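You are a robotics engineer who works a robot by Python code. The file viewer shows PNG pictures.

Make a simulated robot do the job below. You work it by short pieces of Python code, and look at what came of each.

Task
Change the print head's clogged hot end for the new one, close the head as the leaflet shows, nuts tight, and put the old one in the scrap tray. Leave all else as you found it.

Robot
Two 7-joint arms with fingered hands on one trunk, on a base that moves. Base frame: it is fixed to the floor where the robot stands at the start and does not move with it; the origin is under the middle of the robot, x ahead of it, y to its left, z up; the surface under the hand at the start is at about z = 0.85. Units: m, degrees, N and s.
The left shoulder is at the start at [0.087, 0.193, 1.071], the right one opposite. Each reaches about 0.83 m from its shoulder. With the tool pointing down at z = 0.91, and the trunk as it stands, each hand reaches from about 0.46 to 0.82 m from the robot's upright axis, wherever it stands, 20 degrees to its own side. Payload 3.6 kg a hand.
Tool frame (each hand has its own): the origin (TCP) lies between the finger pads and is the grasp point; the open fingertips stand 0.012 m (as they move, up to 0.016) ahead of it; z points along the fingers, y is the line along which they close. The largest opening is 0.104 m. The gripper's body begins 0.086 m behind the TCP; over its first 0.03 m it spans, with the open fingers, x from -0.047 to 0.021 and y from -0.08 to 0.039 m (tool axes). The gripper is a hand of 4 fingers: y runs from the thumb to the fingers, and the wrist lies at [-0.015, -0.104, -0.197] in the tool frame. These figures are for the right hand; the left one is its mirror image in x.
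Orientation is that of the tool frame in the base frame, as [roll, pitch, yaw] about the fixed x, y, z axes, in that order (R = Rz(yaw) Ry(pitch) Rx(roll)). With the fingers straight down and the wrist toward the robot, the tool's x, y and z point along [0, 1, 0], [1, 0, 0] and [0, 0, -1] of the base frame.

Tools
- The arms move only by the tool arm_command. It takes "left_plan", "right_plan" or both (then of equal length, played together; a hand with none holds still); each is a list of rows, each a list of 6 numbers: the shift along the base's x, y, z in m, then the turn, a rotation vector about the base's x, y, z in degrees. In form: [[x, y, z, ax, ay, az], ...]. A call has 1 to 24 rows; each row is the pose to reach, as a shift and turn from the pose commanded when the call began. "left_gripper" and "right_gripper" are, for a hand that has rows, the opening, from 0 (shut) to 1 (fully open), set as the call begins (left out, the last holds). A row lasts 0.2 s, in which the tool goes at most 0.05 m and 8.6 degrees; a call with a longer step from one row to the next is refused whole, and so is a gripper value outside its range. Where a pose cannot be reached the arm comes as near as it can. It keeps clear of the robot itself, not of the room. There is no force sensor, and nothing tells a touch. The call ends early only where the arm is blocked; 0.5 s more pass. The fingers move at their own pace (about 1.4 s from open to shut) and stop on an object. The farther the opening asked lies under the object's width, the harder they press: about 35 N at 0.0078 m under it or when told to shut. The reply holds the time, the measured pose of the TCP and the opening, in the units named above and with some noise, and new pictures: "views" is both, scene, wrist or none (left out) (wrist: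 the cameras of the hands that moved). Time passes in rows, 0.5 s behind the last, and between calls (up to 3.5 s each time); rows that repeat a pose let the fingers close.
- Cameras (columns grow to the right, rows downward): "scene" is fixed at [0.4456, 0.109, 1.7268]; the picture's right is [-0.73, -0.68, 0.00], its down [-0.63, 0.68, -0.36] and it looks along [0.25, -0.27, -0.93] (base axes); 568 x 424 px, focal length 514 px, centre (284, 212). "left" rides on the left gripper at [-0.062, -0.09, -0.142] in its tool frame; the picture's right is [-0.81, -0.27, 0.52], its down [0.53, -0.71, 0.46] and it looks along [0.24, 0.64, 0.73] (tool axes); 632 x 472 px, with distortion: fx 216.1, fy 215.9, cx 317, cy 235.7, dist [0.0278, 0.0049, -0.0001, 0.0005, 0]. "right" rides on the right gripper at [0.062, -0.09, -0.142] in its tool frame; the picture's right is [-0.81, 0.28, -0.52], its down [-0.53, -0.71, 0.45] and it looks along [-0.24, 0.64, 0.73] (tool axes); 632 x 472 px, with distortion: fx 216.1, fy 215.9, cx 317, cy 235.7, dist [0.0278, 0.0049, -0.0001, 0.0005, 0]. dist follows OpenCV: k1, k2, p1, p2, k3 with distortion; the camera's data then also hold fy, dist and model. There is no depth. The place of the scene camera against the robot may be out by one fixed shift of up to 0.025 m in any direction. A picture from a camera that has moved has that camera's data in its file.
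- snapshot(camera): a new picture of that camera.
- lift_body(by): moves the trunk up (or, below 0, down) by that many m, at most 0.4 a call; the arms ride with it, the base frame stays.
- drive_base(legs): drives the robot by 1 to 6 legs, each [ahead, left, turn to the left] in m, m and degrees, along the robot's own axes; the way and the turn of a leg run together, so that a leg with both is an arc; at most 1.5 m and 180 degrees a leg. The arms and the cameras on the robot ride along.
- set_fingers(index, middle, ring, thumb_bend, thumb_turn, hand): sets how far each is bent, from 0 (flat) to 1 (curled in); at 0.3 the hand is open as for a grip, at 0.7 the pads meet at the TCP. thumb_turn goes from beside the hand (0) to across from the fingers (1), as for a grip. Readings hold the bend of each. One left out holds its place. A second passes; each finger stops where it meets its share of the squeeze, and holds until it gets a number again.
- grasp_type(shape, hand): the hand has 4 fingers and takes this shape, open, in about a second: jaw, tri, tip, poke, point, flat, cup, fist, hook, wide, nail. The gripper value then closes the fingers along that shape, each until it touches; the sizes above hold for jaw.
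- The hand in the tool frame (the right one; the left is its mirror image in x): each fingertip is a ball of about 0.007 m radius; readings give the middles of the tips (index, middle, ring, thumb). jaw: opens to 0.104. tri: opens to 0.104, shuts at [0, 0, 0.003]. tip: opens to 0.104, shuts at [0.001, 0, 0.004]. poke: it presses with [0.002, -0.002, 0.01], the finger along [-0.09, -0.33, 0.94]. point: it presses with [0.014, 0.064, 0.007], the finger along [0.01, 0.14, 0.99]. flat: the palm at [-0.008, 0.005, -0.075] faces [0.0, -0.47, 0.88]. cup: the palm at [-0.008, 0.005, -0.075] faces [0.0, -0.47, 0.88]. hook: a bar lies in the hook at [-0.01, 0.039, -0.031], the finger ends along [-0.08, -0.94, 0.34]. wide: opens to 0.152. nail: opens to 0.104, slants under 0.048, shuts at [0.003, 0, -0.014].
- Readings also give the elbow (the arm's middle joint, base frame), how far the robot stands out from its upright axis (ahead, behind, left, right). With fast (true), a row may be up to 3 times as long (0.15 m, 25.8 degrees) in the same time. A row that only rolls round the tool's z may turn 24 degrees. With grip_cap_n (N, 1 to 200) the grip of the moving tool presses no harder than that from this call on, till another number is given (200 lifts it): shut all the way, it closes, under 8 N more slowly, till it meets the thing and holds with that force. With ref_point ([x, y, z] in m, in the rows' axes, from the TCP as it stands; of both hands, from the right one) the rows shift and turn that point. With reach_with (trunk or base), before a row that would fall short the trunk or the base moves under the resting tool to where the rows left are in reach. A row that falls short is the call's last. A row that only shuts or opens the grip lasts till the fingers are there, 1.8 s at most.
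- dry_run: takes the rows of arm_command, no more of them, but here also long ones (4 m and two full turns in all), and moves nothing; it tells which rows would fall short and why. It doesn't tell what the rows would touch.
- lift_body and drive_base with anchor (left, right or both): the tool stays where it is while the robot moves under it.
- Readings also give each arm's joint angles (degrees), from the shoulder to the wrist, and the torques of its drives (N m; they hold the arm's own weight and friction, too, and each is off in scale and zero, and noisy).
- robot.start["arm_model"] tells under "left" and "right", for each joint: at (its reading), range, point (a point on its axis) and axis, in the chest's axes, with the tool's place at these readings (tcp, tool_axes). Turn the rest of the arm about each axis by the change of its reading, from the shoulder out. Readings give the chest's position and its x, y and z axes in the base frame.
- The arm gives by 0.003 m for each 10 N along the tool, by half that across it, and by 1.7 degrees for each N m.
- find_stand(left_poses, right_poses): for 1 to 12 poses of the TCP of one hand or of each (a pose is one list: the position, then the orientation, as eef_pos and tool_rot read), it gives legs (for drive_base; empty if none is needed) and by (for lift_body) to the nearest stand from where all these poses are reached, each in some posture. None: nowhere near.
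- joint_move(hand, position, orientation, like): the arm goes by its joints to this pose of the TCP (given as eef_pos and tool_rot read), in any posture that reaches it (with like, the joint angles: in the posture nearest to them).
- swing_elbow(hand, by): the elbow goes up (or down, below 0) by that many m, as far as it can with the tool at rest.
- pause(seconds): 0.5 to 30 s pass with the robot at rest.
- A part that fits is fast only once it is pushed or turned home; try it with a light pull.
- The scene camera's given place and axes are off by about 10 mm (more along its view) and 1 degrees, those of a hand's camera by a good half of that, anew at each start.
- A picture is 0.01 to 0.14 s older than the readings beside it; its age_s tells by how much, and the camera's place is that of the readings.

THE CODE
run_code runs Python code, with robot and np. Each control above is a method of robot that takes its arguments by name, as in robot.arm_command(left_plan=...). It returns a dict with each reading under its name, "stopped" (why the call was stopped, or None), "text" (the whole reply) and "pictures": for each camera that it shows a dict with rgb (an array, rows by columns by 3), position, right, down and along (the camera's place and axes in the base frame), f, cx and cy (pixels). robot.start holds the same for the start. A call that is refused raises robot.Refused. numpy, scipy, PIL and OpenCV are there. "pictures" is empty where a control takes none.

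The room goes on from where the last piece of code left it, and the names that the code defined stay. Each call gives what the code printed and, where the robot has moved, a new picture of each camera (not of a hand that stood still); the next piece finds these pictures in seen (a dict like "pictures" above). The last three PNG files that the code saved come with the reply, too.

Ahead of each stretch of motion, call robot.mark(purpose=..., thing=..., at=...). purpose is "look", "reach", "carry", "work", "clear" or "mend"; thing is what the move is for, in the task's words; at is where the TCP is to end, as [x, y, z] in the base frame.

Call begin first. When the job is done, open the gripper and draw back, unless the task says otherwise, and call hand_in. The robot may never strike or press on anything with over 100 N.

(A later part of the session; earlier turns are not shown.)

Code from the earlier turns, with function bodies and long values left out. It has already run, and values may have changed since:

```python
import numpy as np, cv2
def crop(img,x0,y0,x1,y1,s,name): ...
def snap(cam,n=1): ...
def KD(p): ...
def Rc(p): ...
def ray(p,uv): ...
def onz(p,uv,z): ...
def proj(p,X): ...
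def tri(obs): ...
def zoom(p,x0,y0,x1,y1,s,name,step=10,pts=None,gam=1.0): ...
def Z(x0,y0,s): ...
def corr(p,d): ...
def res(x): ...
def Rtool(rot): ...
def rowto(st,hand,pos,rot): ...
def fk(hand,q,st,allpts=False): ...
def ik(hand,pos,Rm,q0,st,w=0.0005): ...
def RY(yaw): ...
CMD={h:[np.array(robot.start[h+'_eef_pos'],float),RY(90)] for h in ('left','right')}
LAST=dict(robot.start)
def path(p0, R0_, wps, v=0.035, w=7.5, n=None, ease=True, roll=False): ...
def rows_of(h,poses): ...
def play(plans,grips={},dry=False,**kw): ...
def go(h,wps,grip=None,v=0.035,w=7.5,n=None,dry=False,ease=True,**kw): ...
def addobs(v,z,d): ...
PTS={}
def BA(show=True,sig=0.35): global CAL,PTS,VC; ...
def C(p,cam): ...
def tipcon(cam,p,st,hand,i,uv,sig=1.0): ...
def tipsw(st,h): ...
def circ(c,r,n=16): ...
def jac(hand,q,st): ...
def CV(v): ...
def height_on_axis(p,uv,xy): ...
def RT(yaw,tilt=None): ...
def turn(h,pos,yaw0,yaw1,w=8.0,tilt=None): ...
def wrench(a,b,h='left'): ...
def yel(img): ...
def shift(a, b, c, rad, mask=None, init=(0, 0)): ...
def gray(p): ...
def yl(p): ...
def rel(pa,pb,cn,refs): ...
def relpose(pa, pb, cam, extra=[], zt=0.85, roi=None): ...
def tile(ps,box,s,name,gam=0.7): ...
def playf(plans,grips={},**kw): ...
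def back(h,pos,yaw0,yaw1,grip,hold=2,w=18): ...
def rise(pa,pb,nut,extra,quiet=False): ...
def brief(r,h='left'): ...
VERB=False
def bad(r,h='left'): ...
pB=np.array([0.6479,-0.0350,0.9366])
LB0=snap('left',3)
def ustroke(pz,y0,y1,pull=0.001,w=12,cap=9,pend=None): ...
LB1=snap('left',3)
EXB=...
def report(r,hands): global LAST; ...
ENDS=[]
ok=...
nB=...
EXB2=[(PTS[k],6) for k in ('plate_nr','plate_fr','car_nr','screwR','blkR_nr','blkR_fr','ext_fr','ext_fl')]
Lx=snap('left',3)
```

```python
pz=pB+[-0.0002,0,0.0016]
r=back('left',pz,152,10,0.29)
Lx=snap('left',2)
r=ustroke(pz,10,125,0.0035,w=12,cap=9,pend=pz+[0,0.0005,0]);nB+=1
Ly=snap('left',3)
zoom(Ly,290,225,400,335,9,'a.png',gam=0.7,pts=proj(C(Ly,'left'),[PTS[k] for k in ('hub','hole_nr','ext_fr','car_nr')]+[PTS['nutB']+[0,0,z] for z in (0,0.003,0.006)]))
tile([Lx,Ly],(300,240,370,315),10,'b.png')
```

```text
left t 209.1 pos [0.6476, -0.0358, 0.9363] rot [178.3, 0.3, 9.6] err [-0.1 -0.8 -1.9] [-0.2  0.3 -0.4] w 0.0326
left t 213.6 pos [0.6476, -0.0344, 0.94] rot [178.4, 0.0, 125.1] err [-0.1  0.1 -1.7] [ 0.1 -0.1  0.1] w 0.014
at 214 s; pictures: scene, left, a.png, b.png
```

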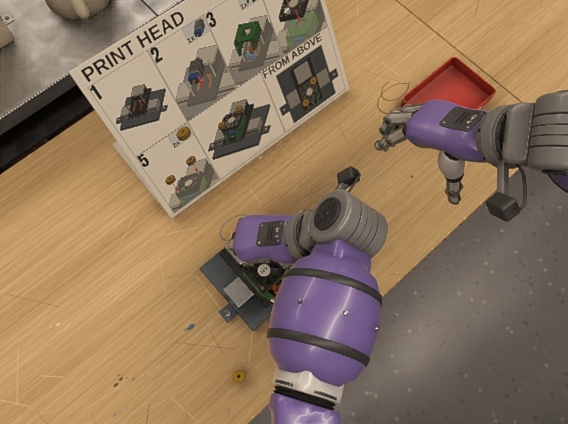

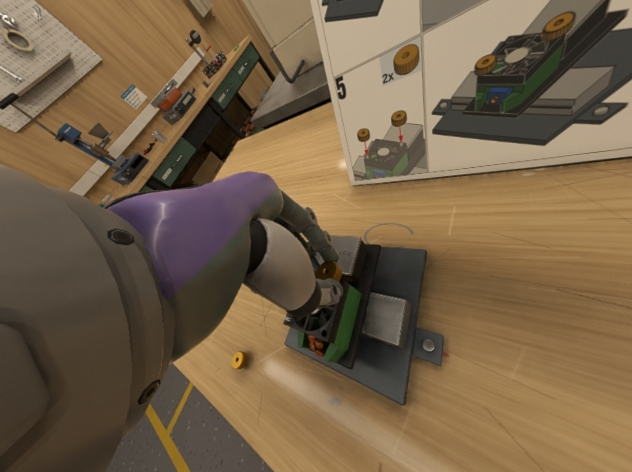

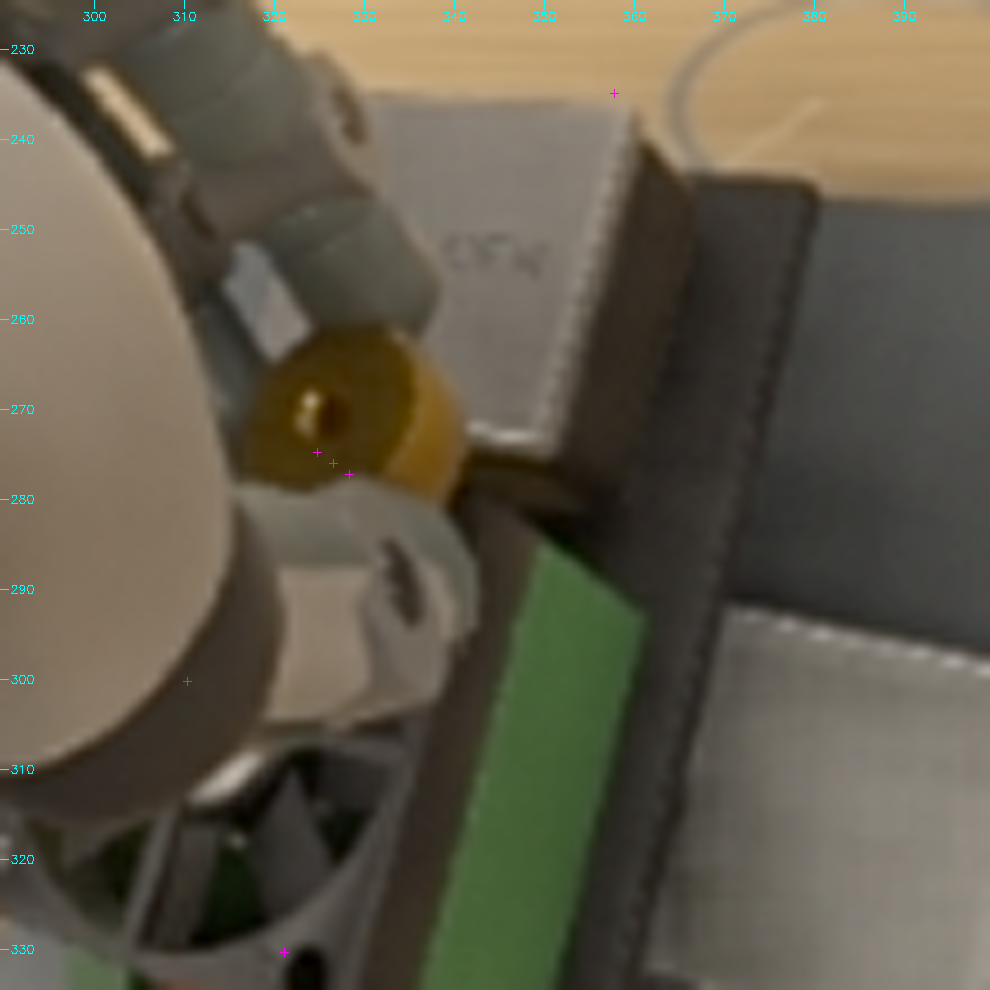

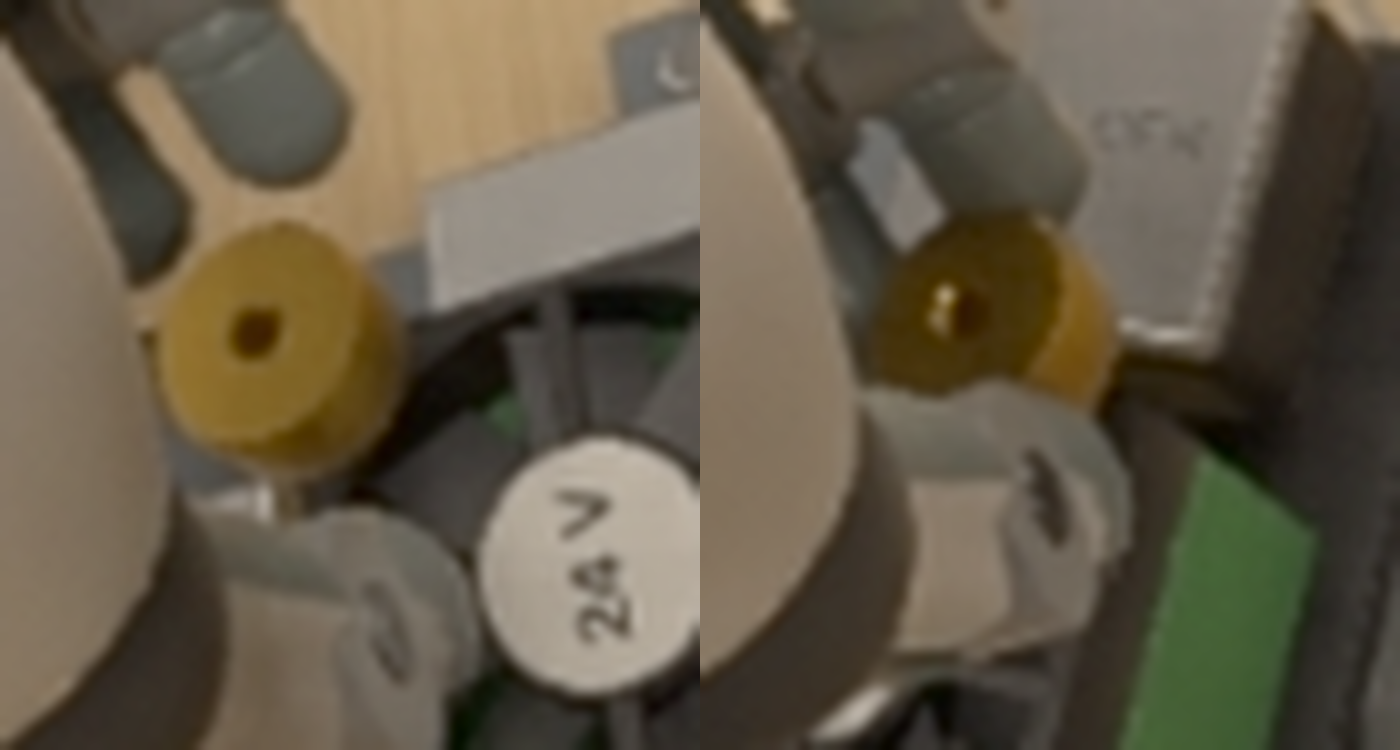

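```python
robot.mark(purpose='carry',thing='far nut',at=[0.555,0.185,0.863])
r=go('left',[([0.6477,-0.0345,0.963],RT(122)),([0.60,0.09,0.965],RT(100)),([0.56,0.178,0.91],RT(78)),([0.555,0.185,0.875],RT(72))],v=0.035,w=8.2)
L21=snap('left',3);ST21=dict(LAST)
r=play({'left':[(np.array([0.555,0.185,z]),RT(72)) for z in (0.869,0.865,0.8635)]})
L22=snap('left',2);ST22=dict(LAST)
tile([Ly,L21,L22],(300,245,360,310),8,'a.png')
zoom(L21,0,0,632,472,2.2,'c.png',step=50)
print(ST21['left_joint torques'],ST22['left_joint torques'])
```

```text
left t 216.2 pos [0.5551, 0.1842, 0.8747] rot [178.3, 0.1, 71.9] err [ 0.1 -0.8 -0.3] [-0.2 -0.2 -0.1] w 0.0138
left t 217.2 pos [0.5545, 0.1842, 0.8629] rot [178.4, 0.1, 72.0] err [-0.5 -0.8 -0.6] [-0.1 -0.1  0. ] w 0.0138
[12.03, -1.76, 6.74, -2.88, -0.32, 0.44, 0.13] [11.51, -1.4, 6.61, -3.22, -0.39, 0.49, 0.23]
at 217 s; pictures: scene, left, a.png, c.png
```

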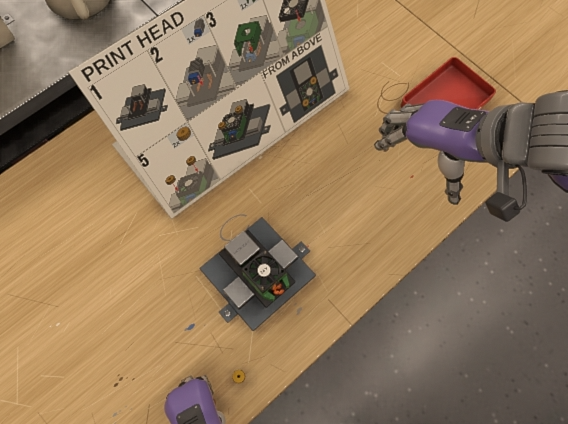

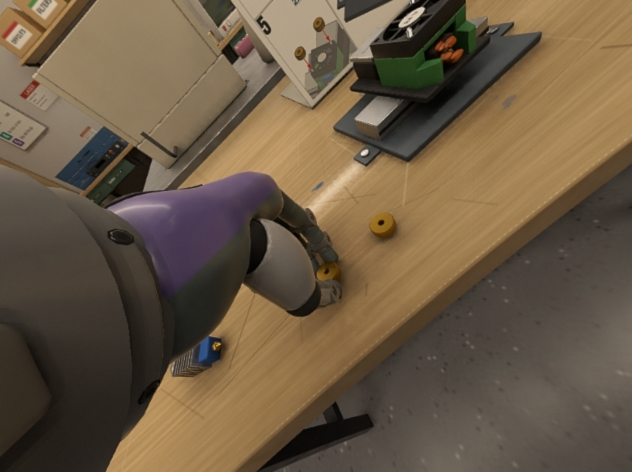

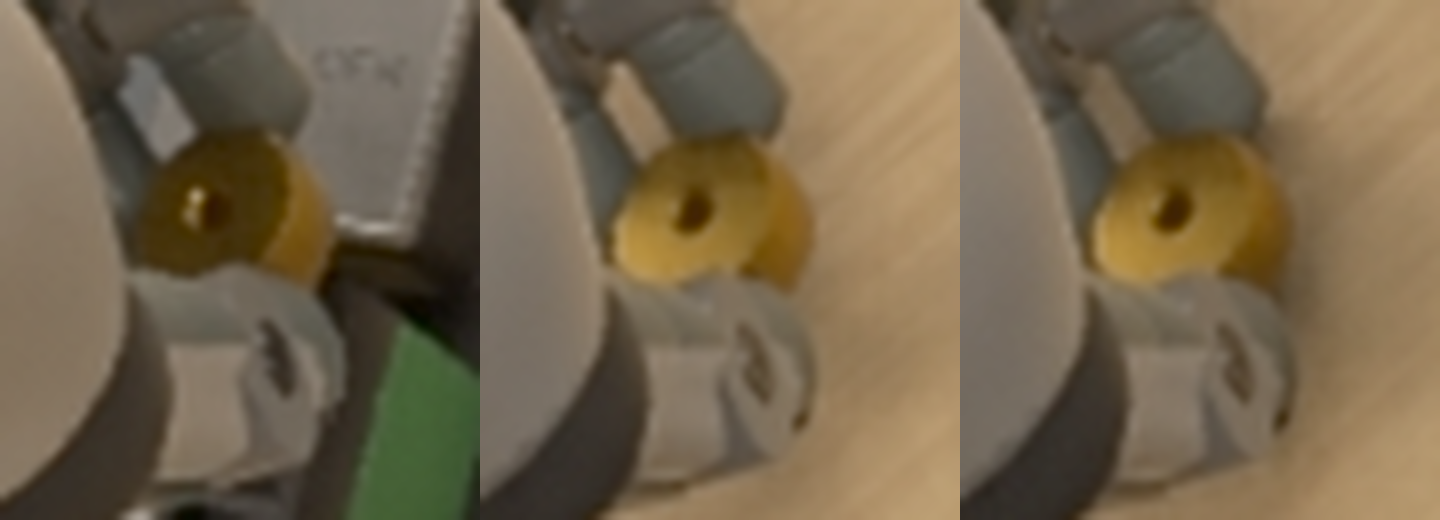

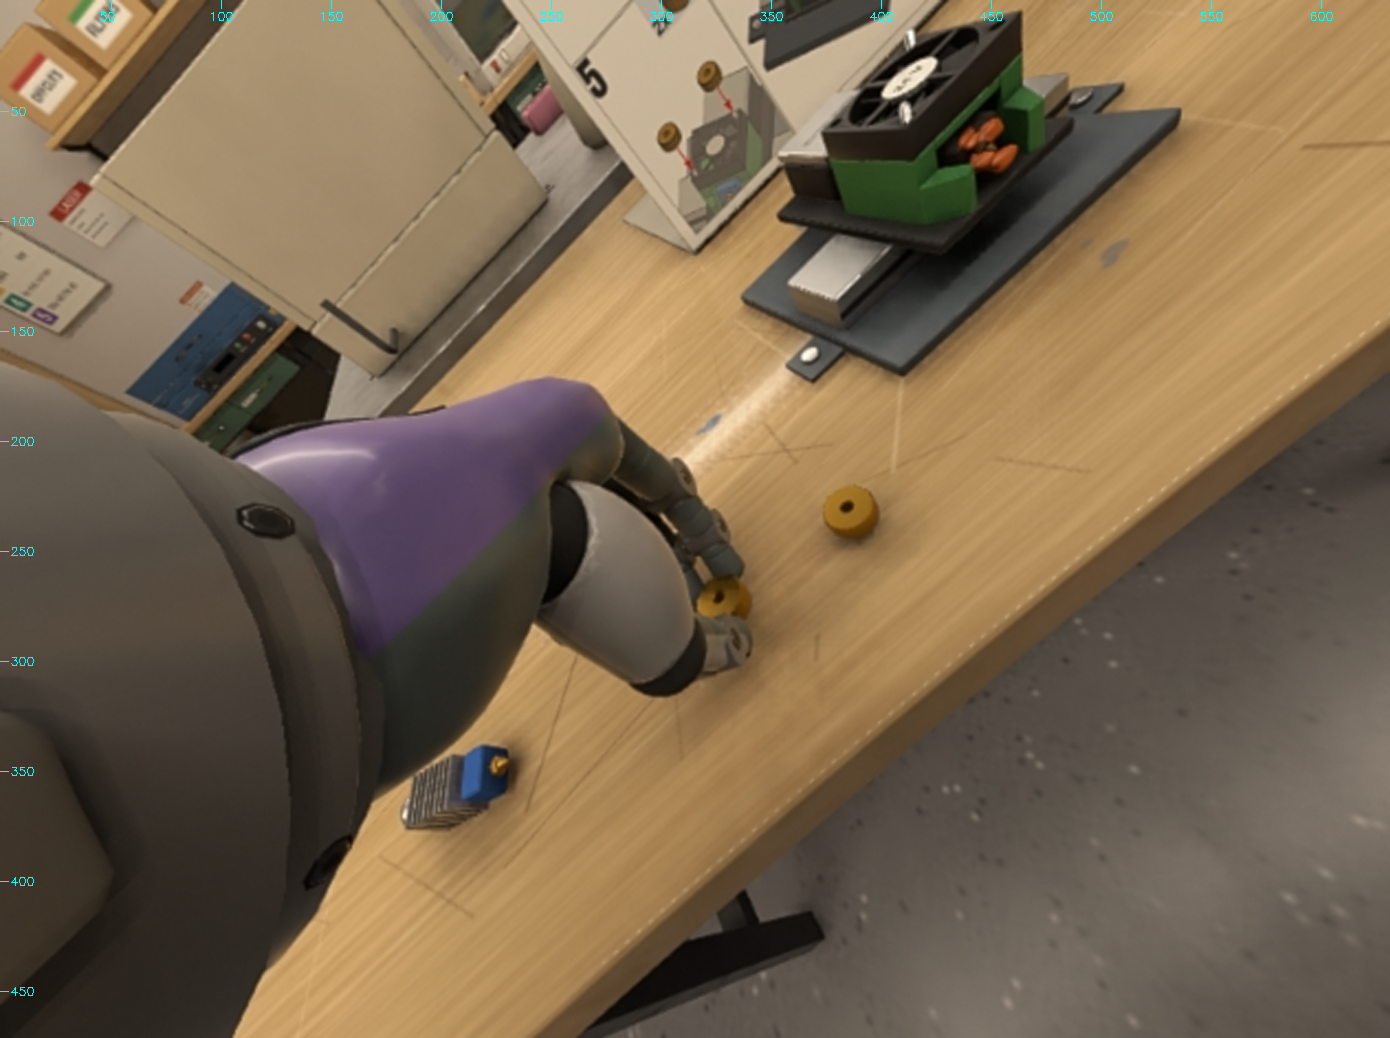

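```python
uvec=(PTS['plate_fl']-PTS['plate_nl'])+(PTS['plate_fr']-PTS['plate_nr']);vvec=(PTS['plate_nl']-PTS['plate_nr'])+(PTS['plate_fl']-PTS['plate_fr'])
a1=np.degrees(np.arctan2(uvec[1],uvec[0]));a2=np.degrees(np.arctan2(vvec[1],vvec[0]))-90;dAB=PTS['nutB']-PTS['nutA'];a3=np.degrees(np.arctan2(dAB[1],dAB[0]))+45
print(a1,a2,a3,np.linalg.norm(dAB))
HY=-4.6;HU=np.array([np.cos(np.radians(HY)),np.sin(np.radians(HY)),0]);HV=np.array([-HU[1],HU[0],0]);HC=(PTS['nutA']+PTS['nutB'])/2*[1,1,0];print(HC)
def H(u,v,z): return HC+HU*u+HV*v+[0,0,z]
def toH(X): X=np.array(X);return np.round([(X-HC)@HU*1000,(X-HC)@HV*1000,X[2]*1000],1)
robot.mark(purpose='clear',thing='far nut',at=[0.555,0.185,0.89])
r=play({'left':[tuple(CMD['left'])]*2+[(np.array([0.555,0.185,z]),RT(72)) for z in (0.866,0.876,0.892)]},{'left':0.30})
L23=snap('left',3);ST23=dict(LAST)
robot.mark(purpose='reach',thing='fan',at=[float(a) for a in H(0,0,0.921)])
r=go('left',[([0.585,0.11,0.955],RY(42)),(H(-0.003,0.02,0.965),RY(2)),(H(0,0,0.955),RY(HY))],grip=0.63,v=0.03,w=8.2)
L24=snap('left',4);ST24=dict(LAST);R24=snap('right',4);S24=snap('scene',4)
zoom(L24,280,215,430,365,7,'a.png',gam=0.7,pts=proj(C(L24,'left'),np.r_[tipsw(LAST,'left'),[PTS[k] for k in ('hole_nr','hole_fl','hub')]]))
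zoom(L23,150,170,420,400,5,'b.png',gam=0.8)
```

```text
-4.681959058595148 -4.507087240218141 -4.551693044729603 0.056683266043643
[ 0.62862702 -0.0138058   0.        ]
left t 219.4 pos [0.555, 0.1837, 0.8909] rot [178.4, 0.1, 72.0] err [ 0.  -1.3 -1.1] [-0.1 -0.1  0. ] w 0.0319
left t 222.3 pos [0.6277, -0.0131, 0.9526] rot [-179.8, 0.2, -4.4] err [-0.9  0.7 -2.4] [0.2 0.2 0.2] w 0.0641
at 222 s; pictures: scene, left, a.png, b.png
```

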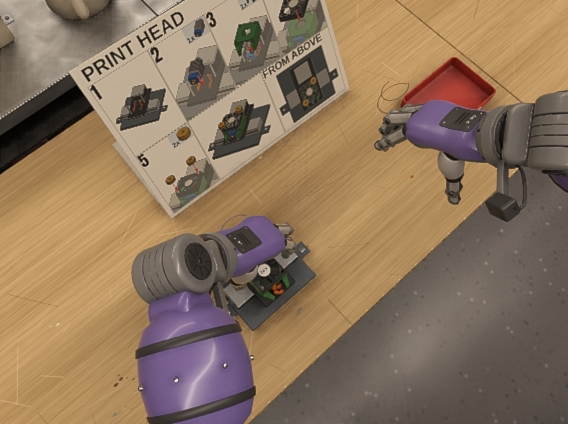

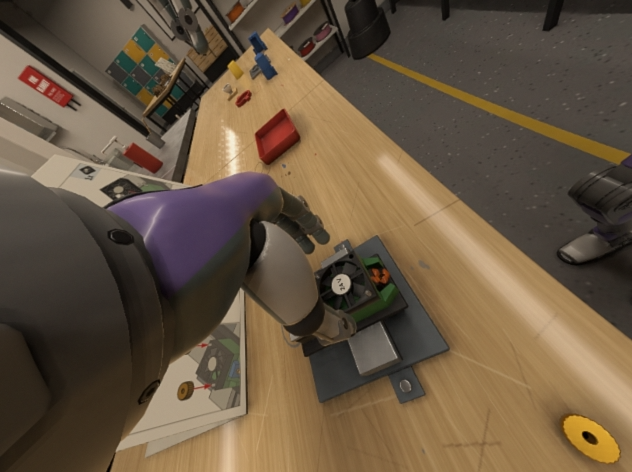

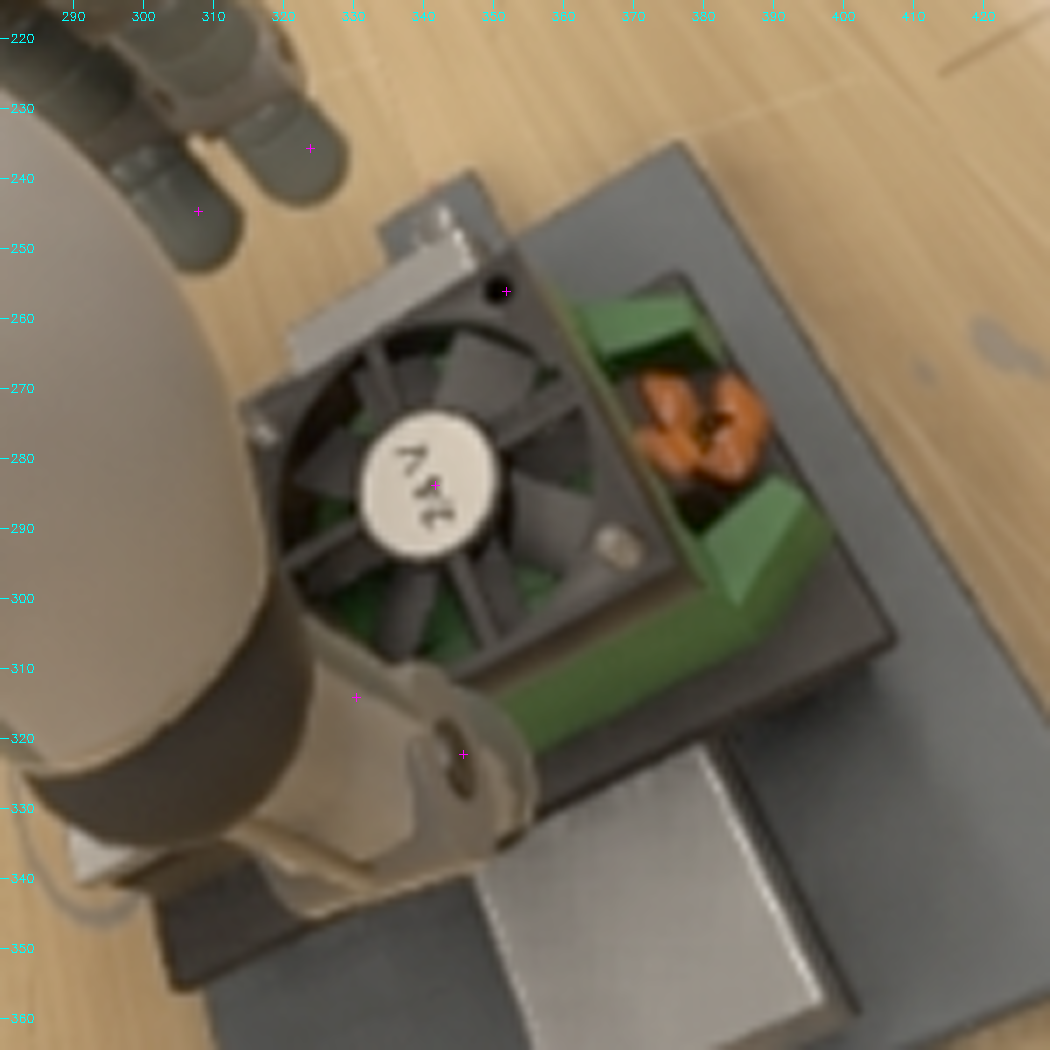

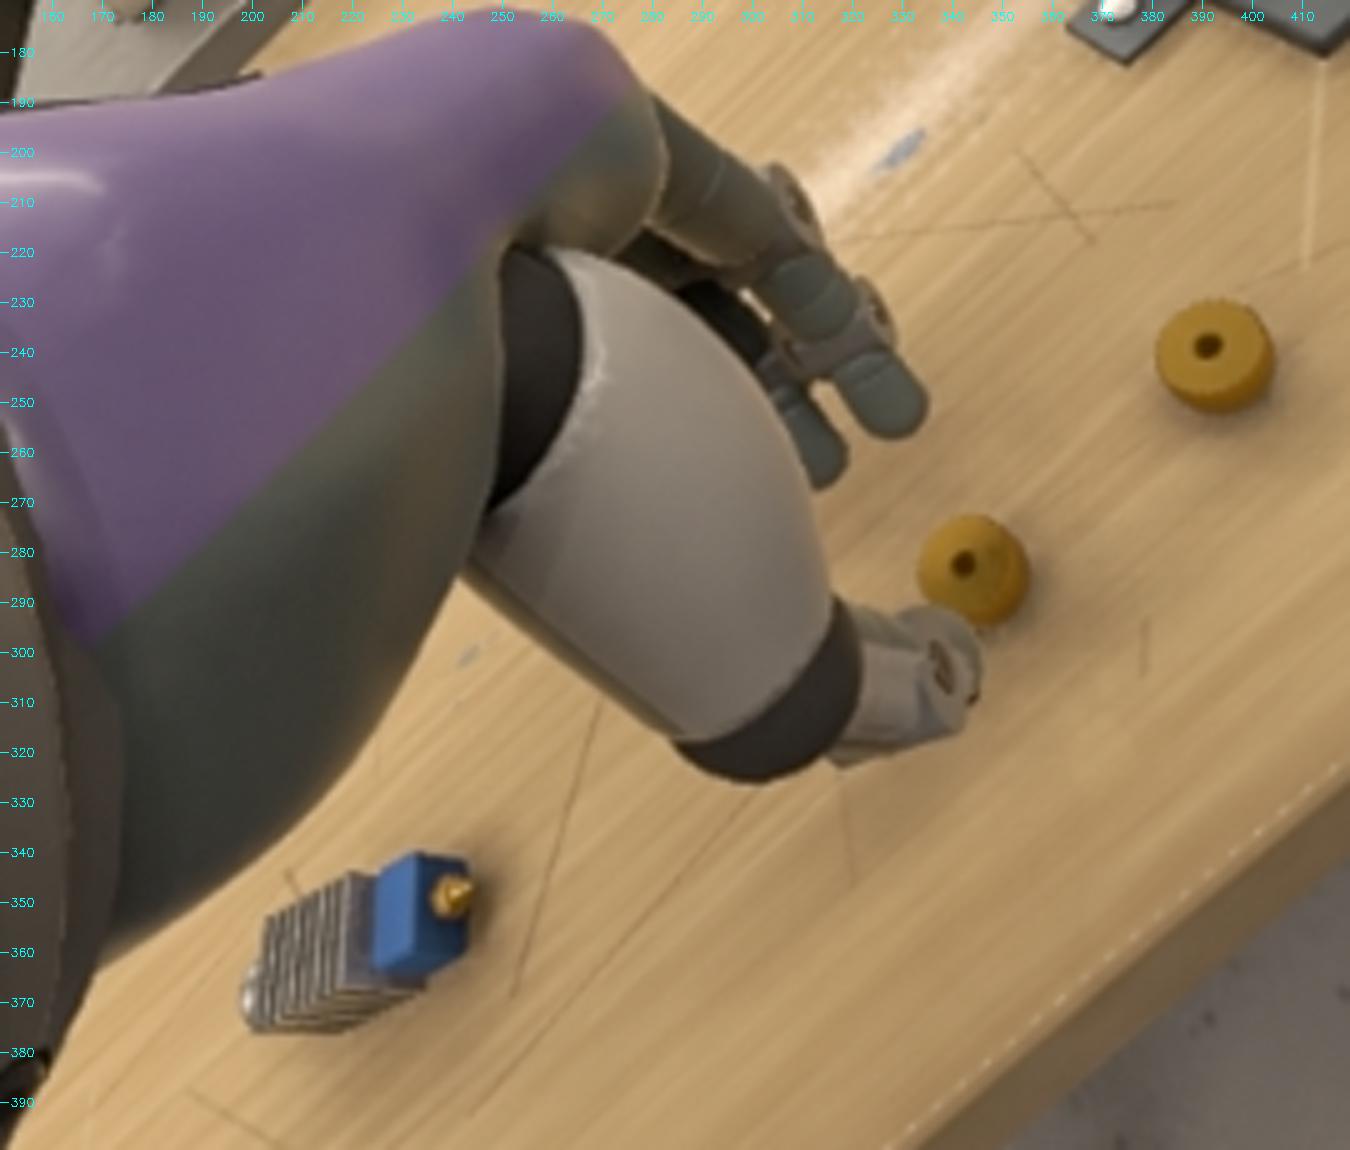

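```python
VERB=True
pF=H(0,0,0.9215)+[0.0005,0,0]
r=go('left',[(pF,RY(HY))],v=0.014)
LF0=snap('left',4);STF0=dict(LAST)
r=play({'left':[tuple(CMD['left'])]*5},{'left':0.40},grip_cap_n=8)
LF1=snap('left',4);STF1=dict(LAST);RF1=snap('right',4)
tile([LF0,LF1],(295,215,395,335),7,'a.png')
zoom(RF1,85,140,205,240,10,'b.png',gam=0.7)
```

```text
left t 223.4 pos [0.6287, -0.0131, 0.9196] rot [-179.8, 0.2, -4.4] err [-0.4  0.7 -1.9] [0.2 0.2 0.2] w 0.0641
   tips [[-9.4, 38.3, 4.1], [8.9, 39.9, 4.0], [25.2, -6.5, -56.0], [-0.3, -41.0, 2.9]] tq [18.09, -0.77, 4.76, -1.83, 0.55, 0.17, 0.18] q [119.8, 9.8, -80.3, 42.3, 114.5, -77.7, -64.6]
left t 225.2 pos [0.6286, -0.0124, 0.9201] rot [-179.8, 0.1, -4.3] err [-0.5  1.4 -1.4] [0.2 0.1 0.3] w 0.047
   tips [[-8.8, 31.0, 4.0], [9.5, 32.1, 4.6], [25.4, -4.9, -65.0], [-0.3, -29.0, 2.2]] tq [19.1, -0.06, 4.22, -2.09, 0.34, 0.14, 0.21] q [119.8, 9.8, -80.3, 42.3, 114.5, -77.7, -64.6]
at 225 s; pictures: scene, left, a.png, b.png
```

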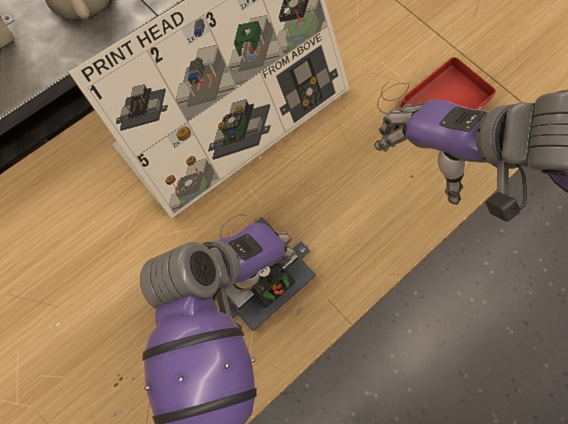

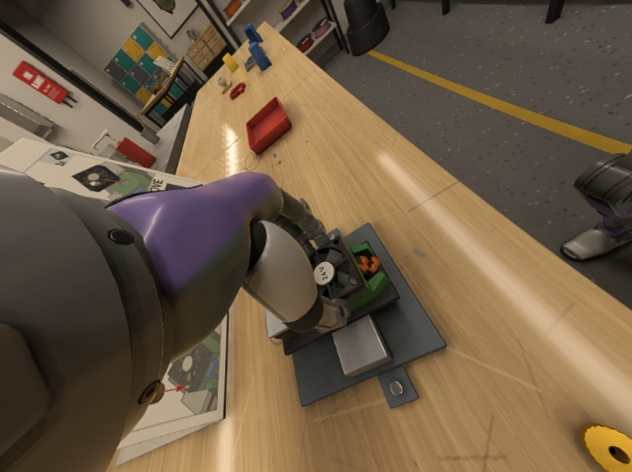

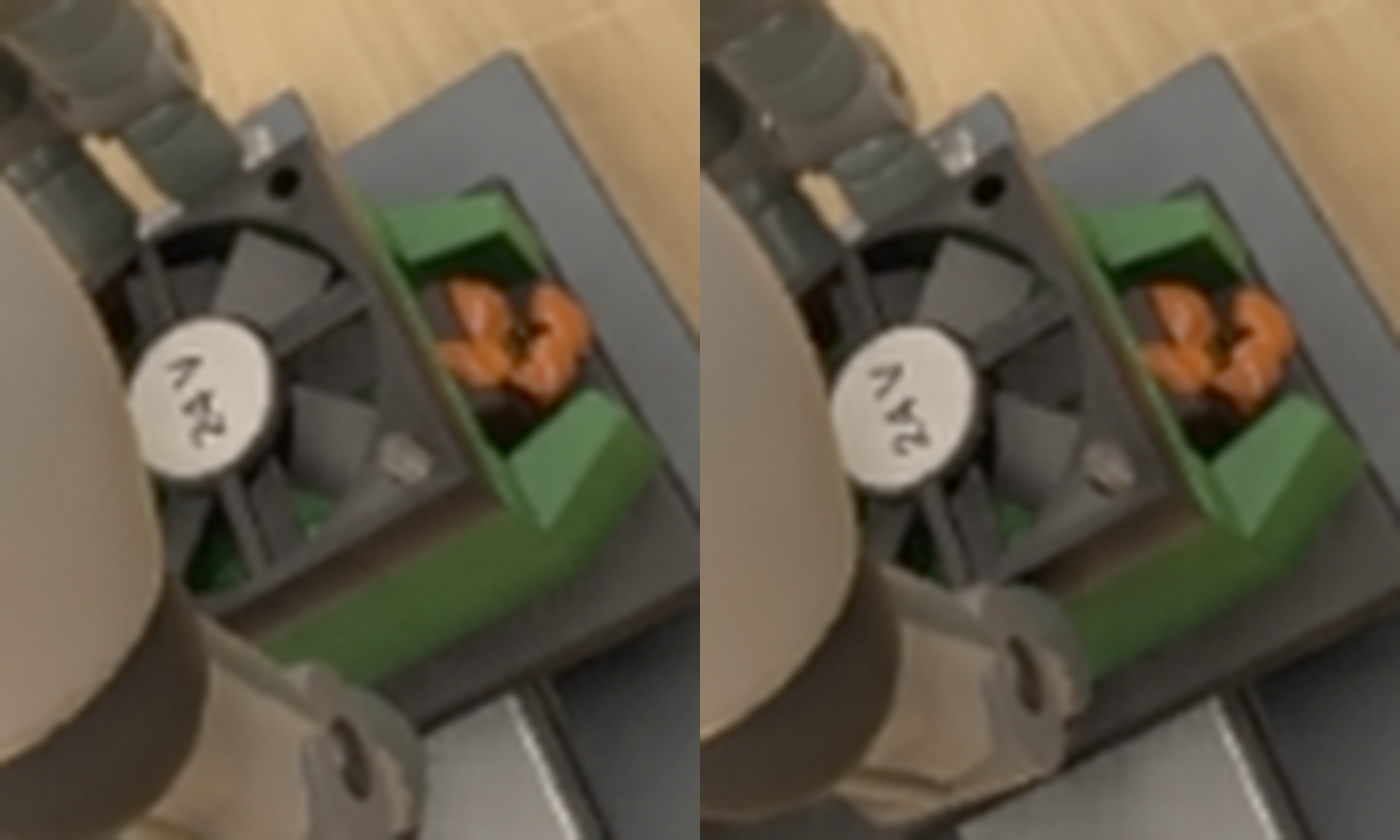

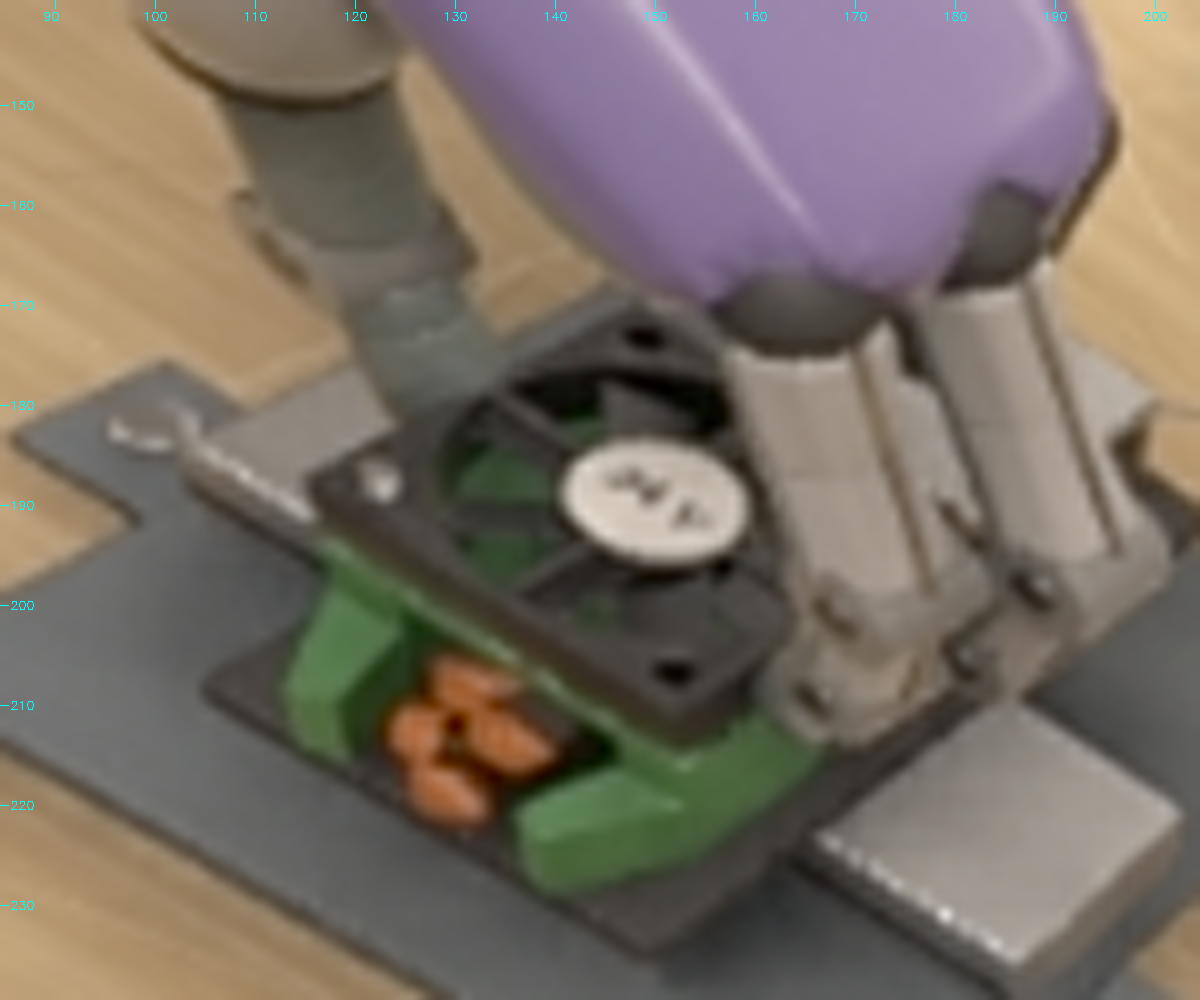

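```python
robot.mark(purpose='work',thing='fan',at=[float(a) for a in pF+[0,0,0.024]])
r=play({'left':[(pF+[0,0,z],RY(HY)) for z in (0.002,0.006,0.011,0.016,0.021,0.024)]})
LF2=snap('left',4);STF2=dict(LAST);RF2=snap('right',4)
tile([LF1,LF2],(295,215,395,335),7,'a.png')
zoom(RF2,85,130,205,240,10,'b.png',gam=0.7)
```

```text
left t 226.7 pos [0.6291, -0.0119, 0.9445] rot [-179.8, 0.1, -4.3] err [-0.   1.9 -1. ] [0.2 0.1 0.3] w 0.0462
   tips [[-8.8, 31.0, 4.0], [8.6, 30.8, 4.4], [25.0, -4.3, -66.0], [0.2, -30.6, 2.4]] tq [18.76, -1.19, 4.62, -2.55, 0.57, 0.18, 0.19] q [121.9, 9.2, -79.2, 41.4, 114.5, -79.9, -63.7]
at 227 s; pictures: scene, left, a.png, b.png
```

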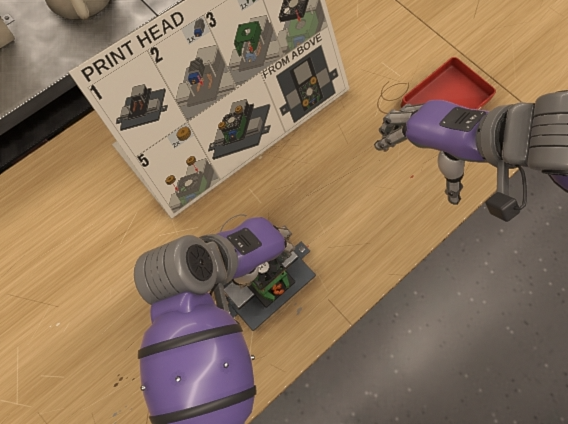

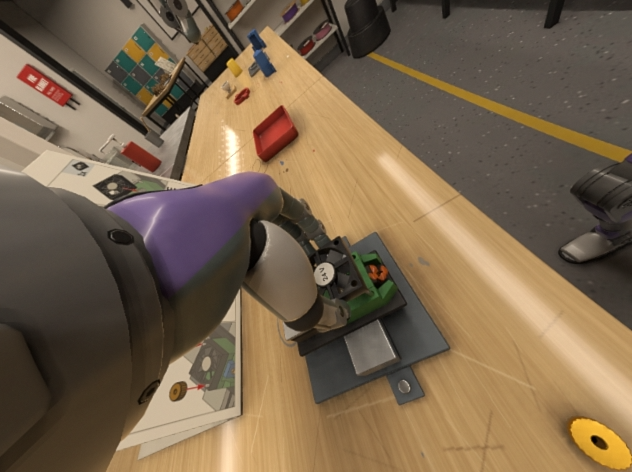

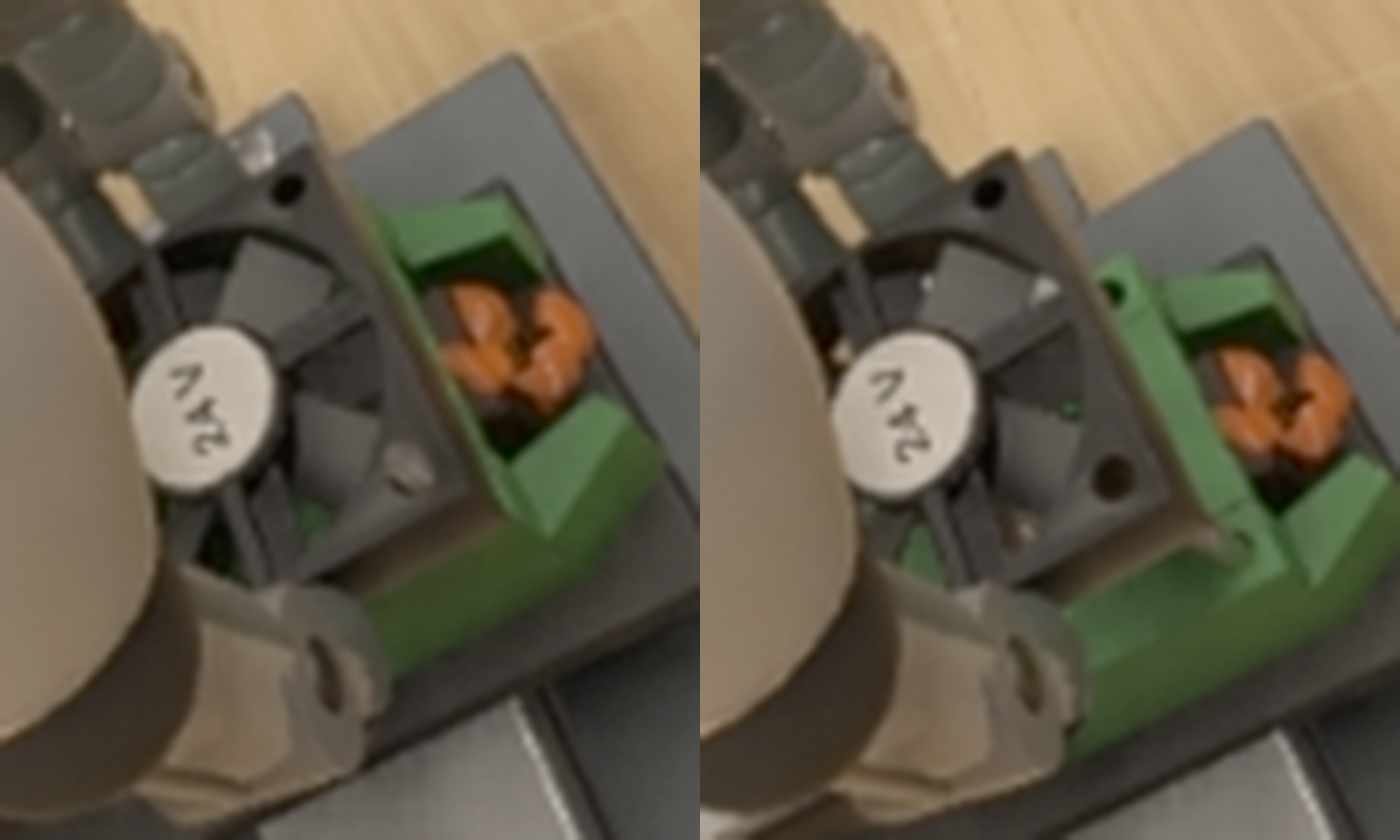

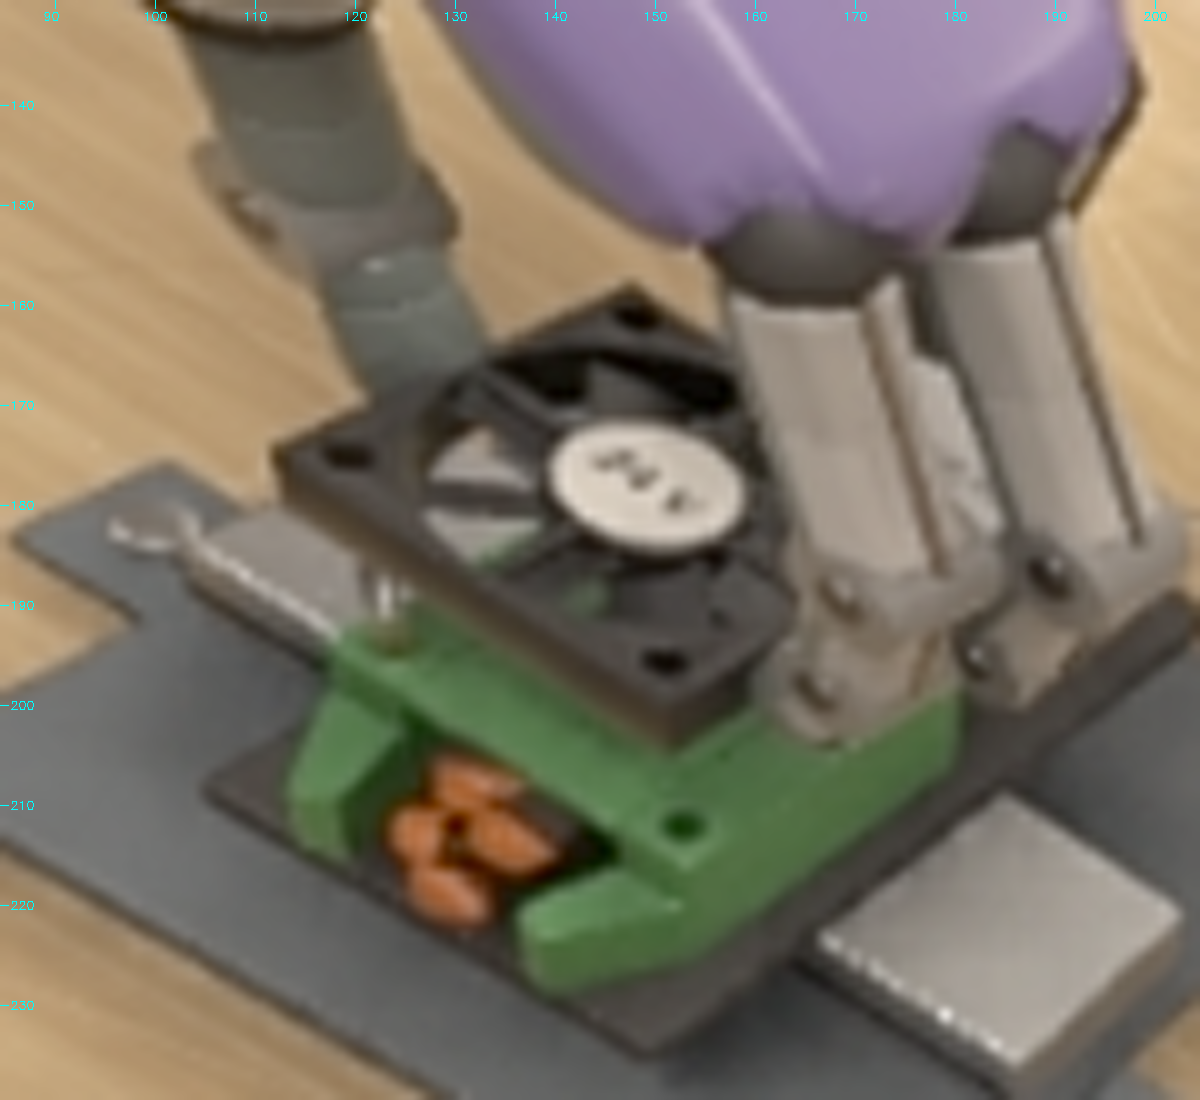

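```python
VERB=False
pFT=np.array([0.655,0.24,0.8628]);YT=40
play({'left':[(np.array([0.632,0.02,0.955]),RY(0)),(np.array([0.65,0.2,0.93]),RY(35)),(pFT,RY(YT)),(np.array([0.64,0.14,0.88]),RY(YT))]},dry=True)
robot.mark(purpose='carry',thing='fan',at=[float(a) for a in pFT])
r=go('left',[(pF+[0,0.005,0.032],RY(-3)),([0.64,0.12,0.95],RY(20)),([0.654,0.232,0.905],RY(38)),(pFT+[0,0,0.014],RY(YT))],v=0.035,w=8.2)
LF3=snap('left',3)
r=play({'left':[(pFT+[0,0,z],RY(YT)) for z in (0.007,0.002,0)]})
LF4=snap('left',3);STF4=dict(LAST)
r=play({'left':[tuple(CMD['left'])]*3},{'left':0.60})
LF5=snap('left',3);STF5=dict(LAST)
tile([LF3,LF4,LF5],(295,225,375,325),6,'a.png')
```

```text
every row is in reach
left t 229.2 pos [0.6542, 0.2415, 0.8754] rot [179.9, -0.3, 40.0] err [-0.8  1.5 -1.4] [ 0.1 -0.3 -0. ] w 0.0448
left t 230.3 pos [0.6552, 0.2385, 0.8621] rot [179.8, -0.3, 40.0] err [ 0.2 -1.5 -0.7] [ 0.  -0.4 -0. ] w 0.0454
left t 232.2 pos [0.6551, 0.2385, 0.8619] rot [179.9, -0.3, 40.0] err [ 0.1 -1.5 -0.9] [ 0.1 -0.3 -0. ] w 0.0526
at 232 s; pictures: scene, left, a.png
```

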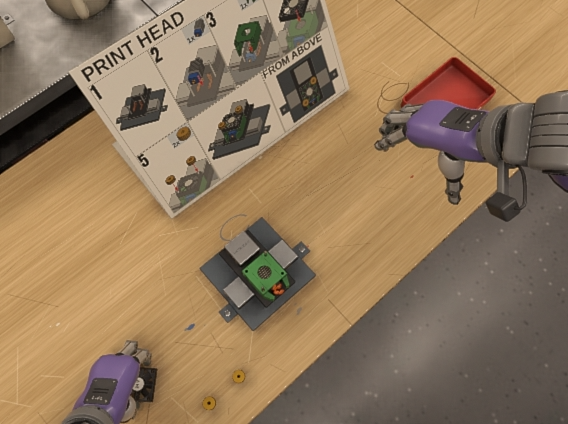

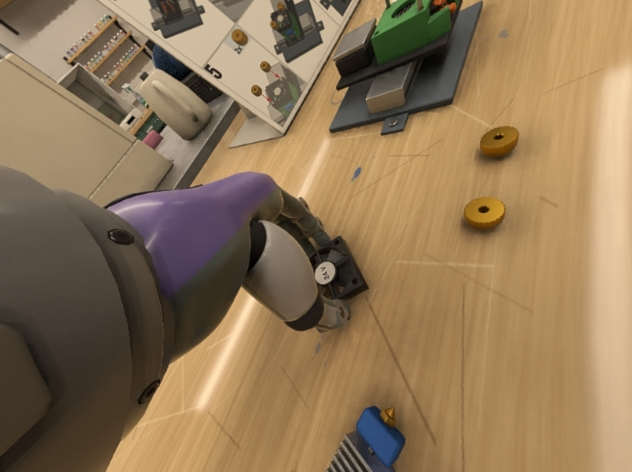

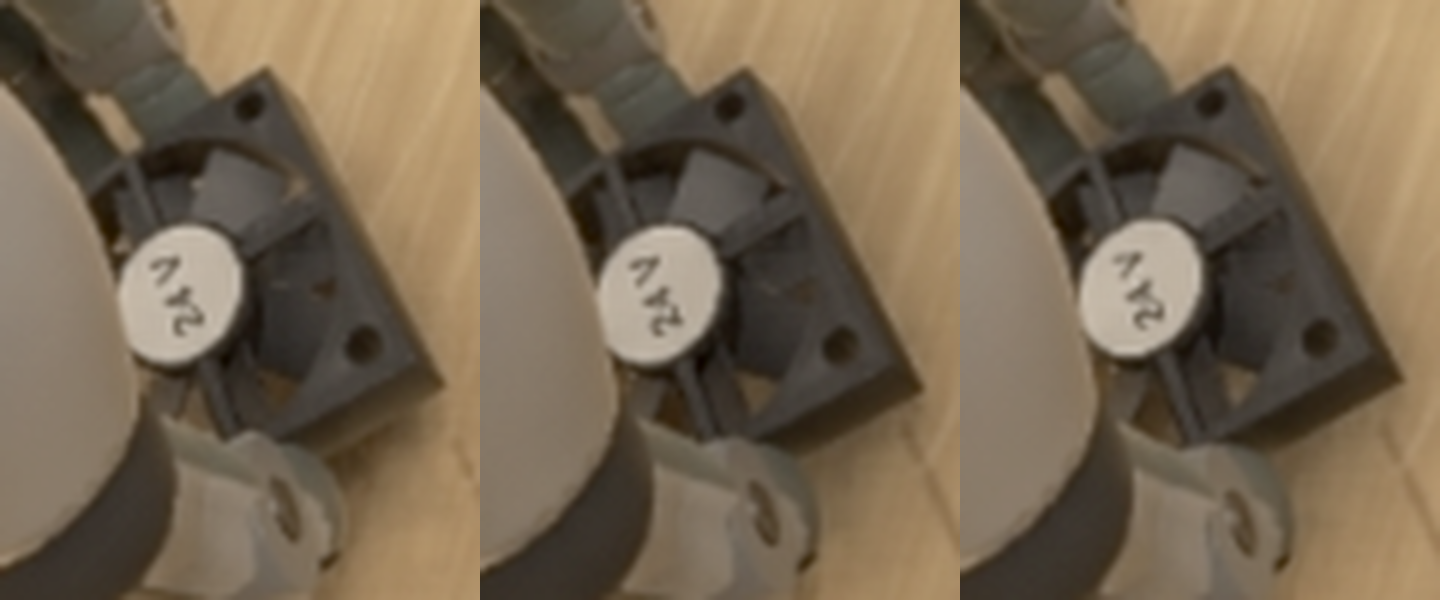

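```python
robot.mark(purpose='clear',thing='fan',at=[0.655,0.24,0.89])
r=play({'left':[(pFT+[0,0,z],RY(YT)) for z in (0.003,0.012,0.028)]},{'left':0.63})
LF6=snap('left',3);STF6=dict(LAST)
robot.mark(purpose='reach',thing='duct',at=[float(a) for a in H(0,0,0.904)])
r=go('left',[([0.645,0.16,0.935],RY(26)),(H(0,0.03,0.958),RY(0)),(H(0,0,0.948)+[0.0005,-0.0008,0],RY(HY))],v=0.035,w=8.2)
LD0=snap('left',4);STD0=dict(LAST);RD0=snap('right',4)
zoom(LD0,280,215,430,365,7,'a.png',gam=0.7)
zoom(LF6,280,215,480,472,5,'b.png',gam=0.8)
zoom(RD0,85,130,205,240,10,'c.png',gam=0.7)
```

```text
left t 233.3 pos [0.6553, 0.2403, 0.8908] rot [179.9, -0.4, 40.0] err [0.3 0.3 0. ] [ 0.2 -0.4 -0. ] w 0.0641
left t 235.7 pos [0.6291, -0.0135, 0.9476] rot [180.0, 0.1, -4.4] err [-0.   1.1 -0.4] [0.  0.1 0.2] w 0.0658
at 236 s; pictures: scene, left, a.png, b.png, c.png
```

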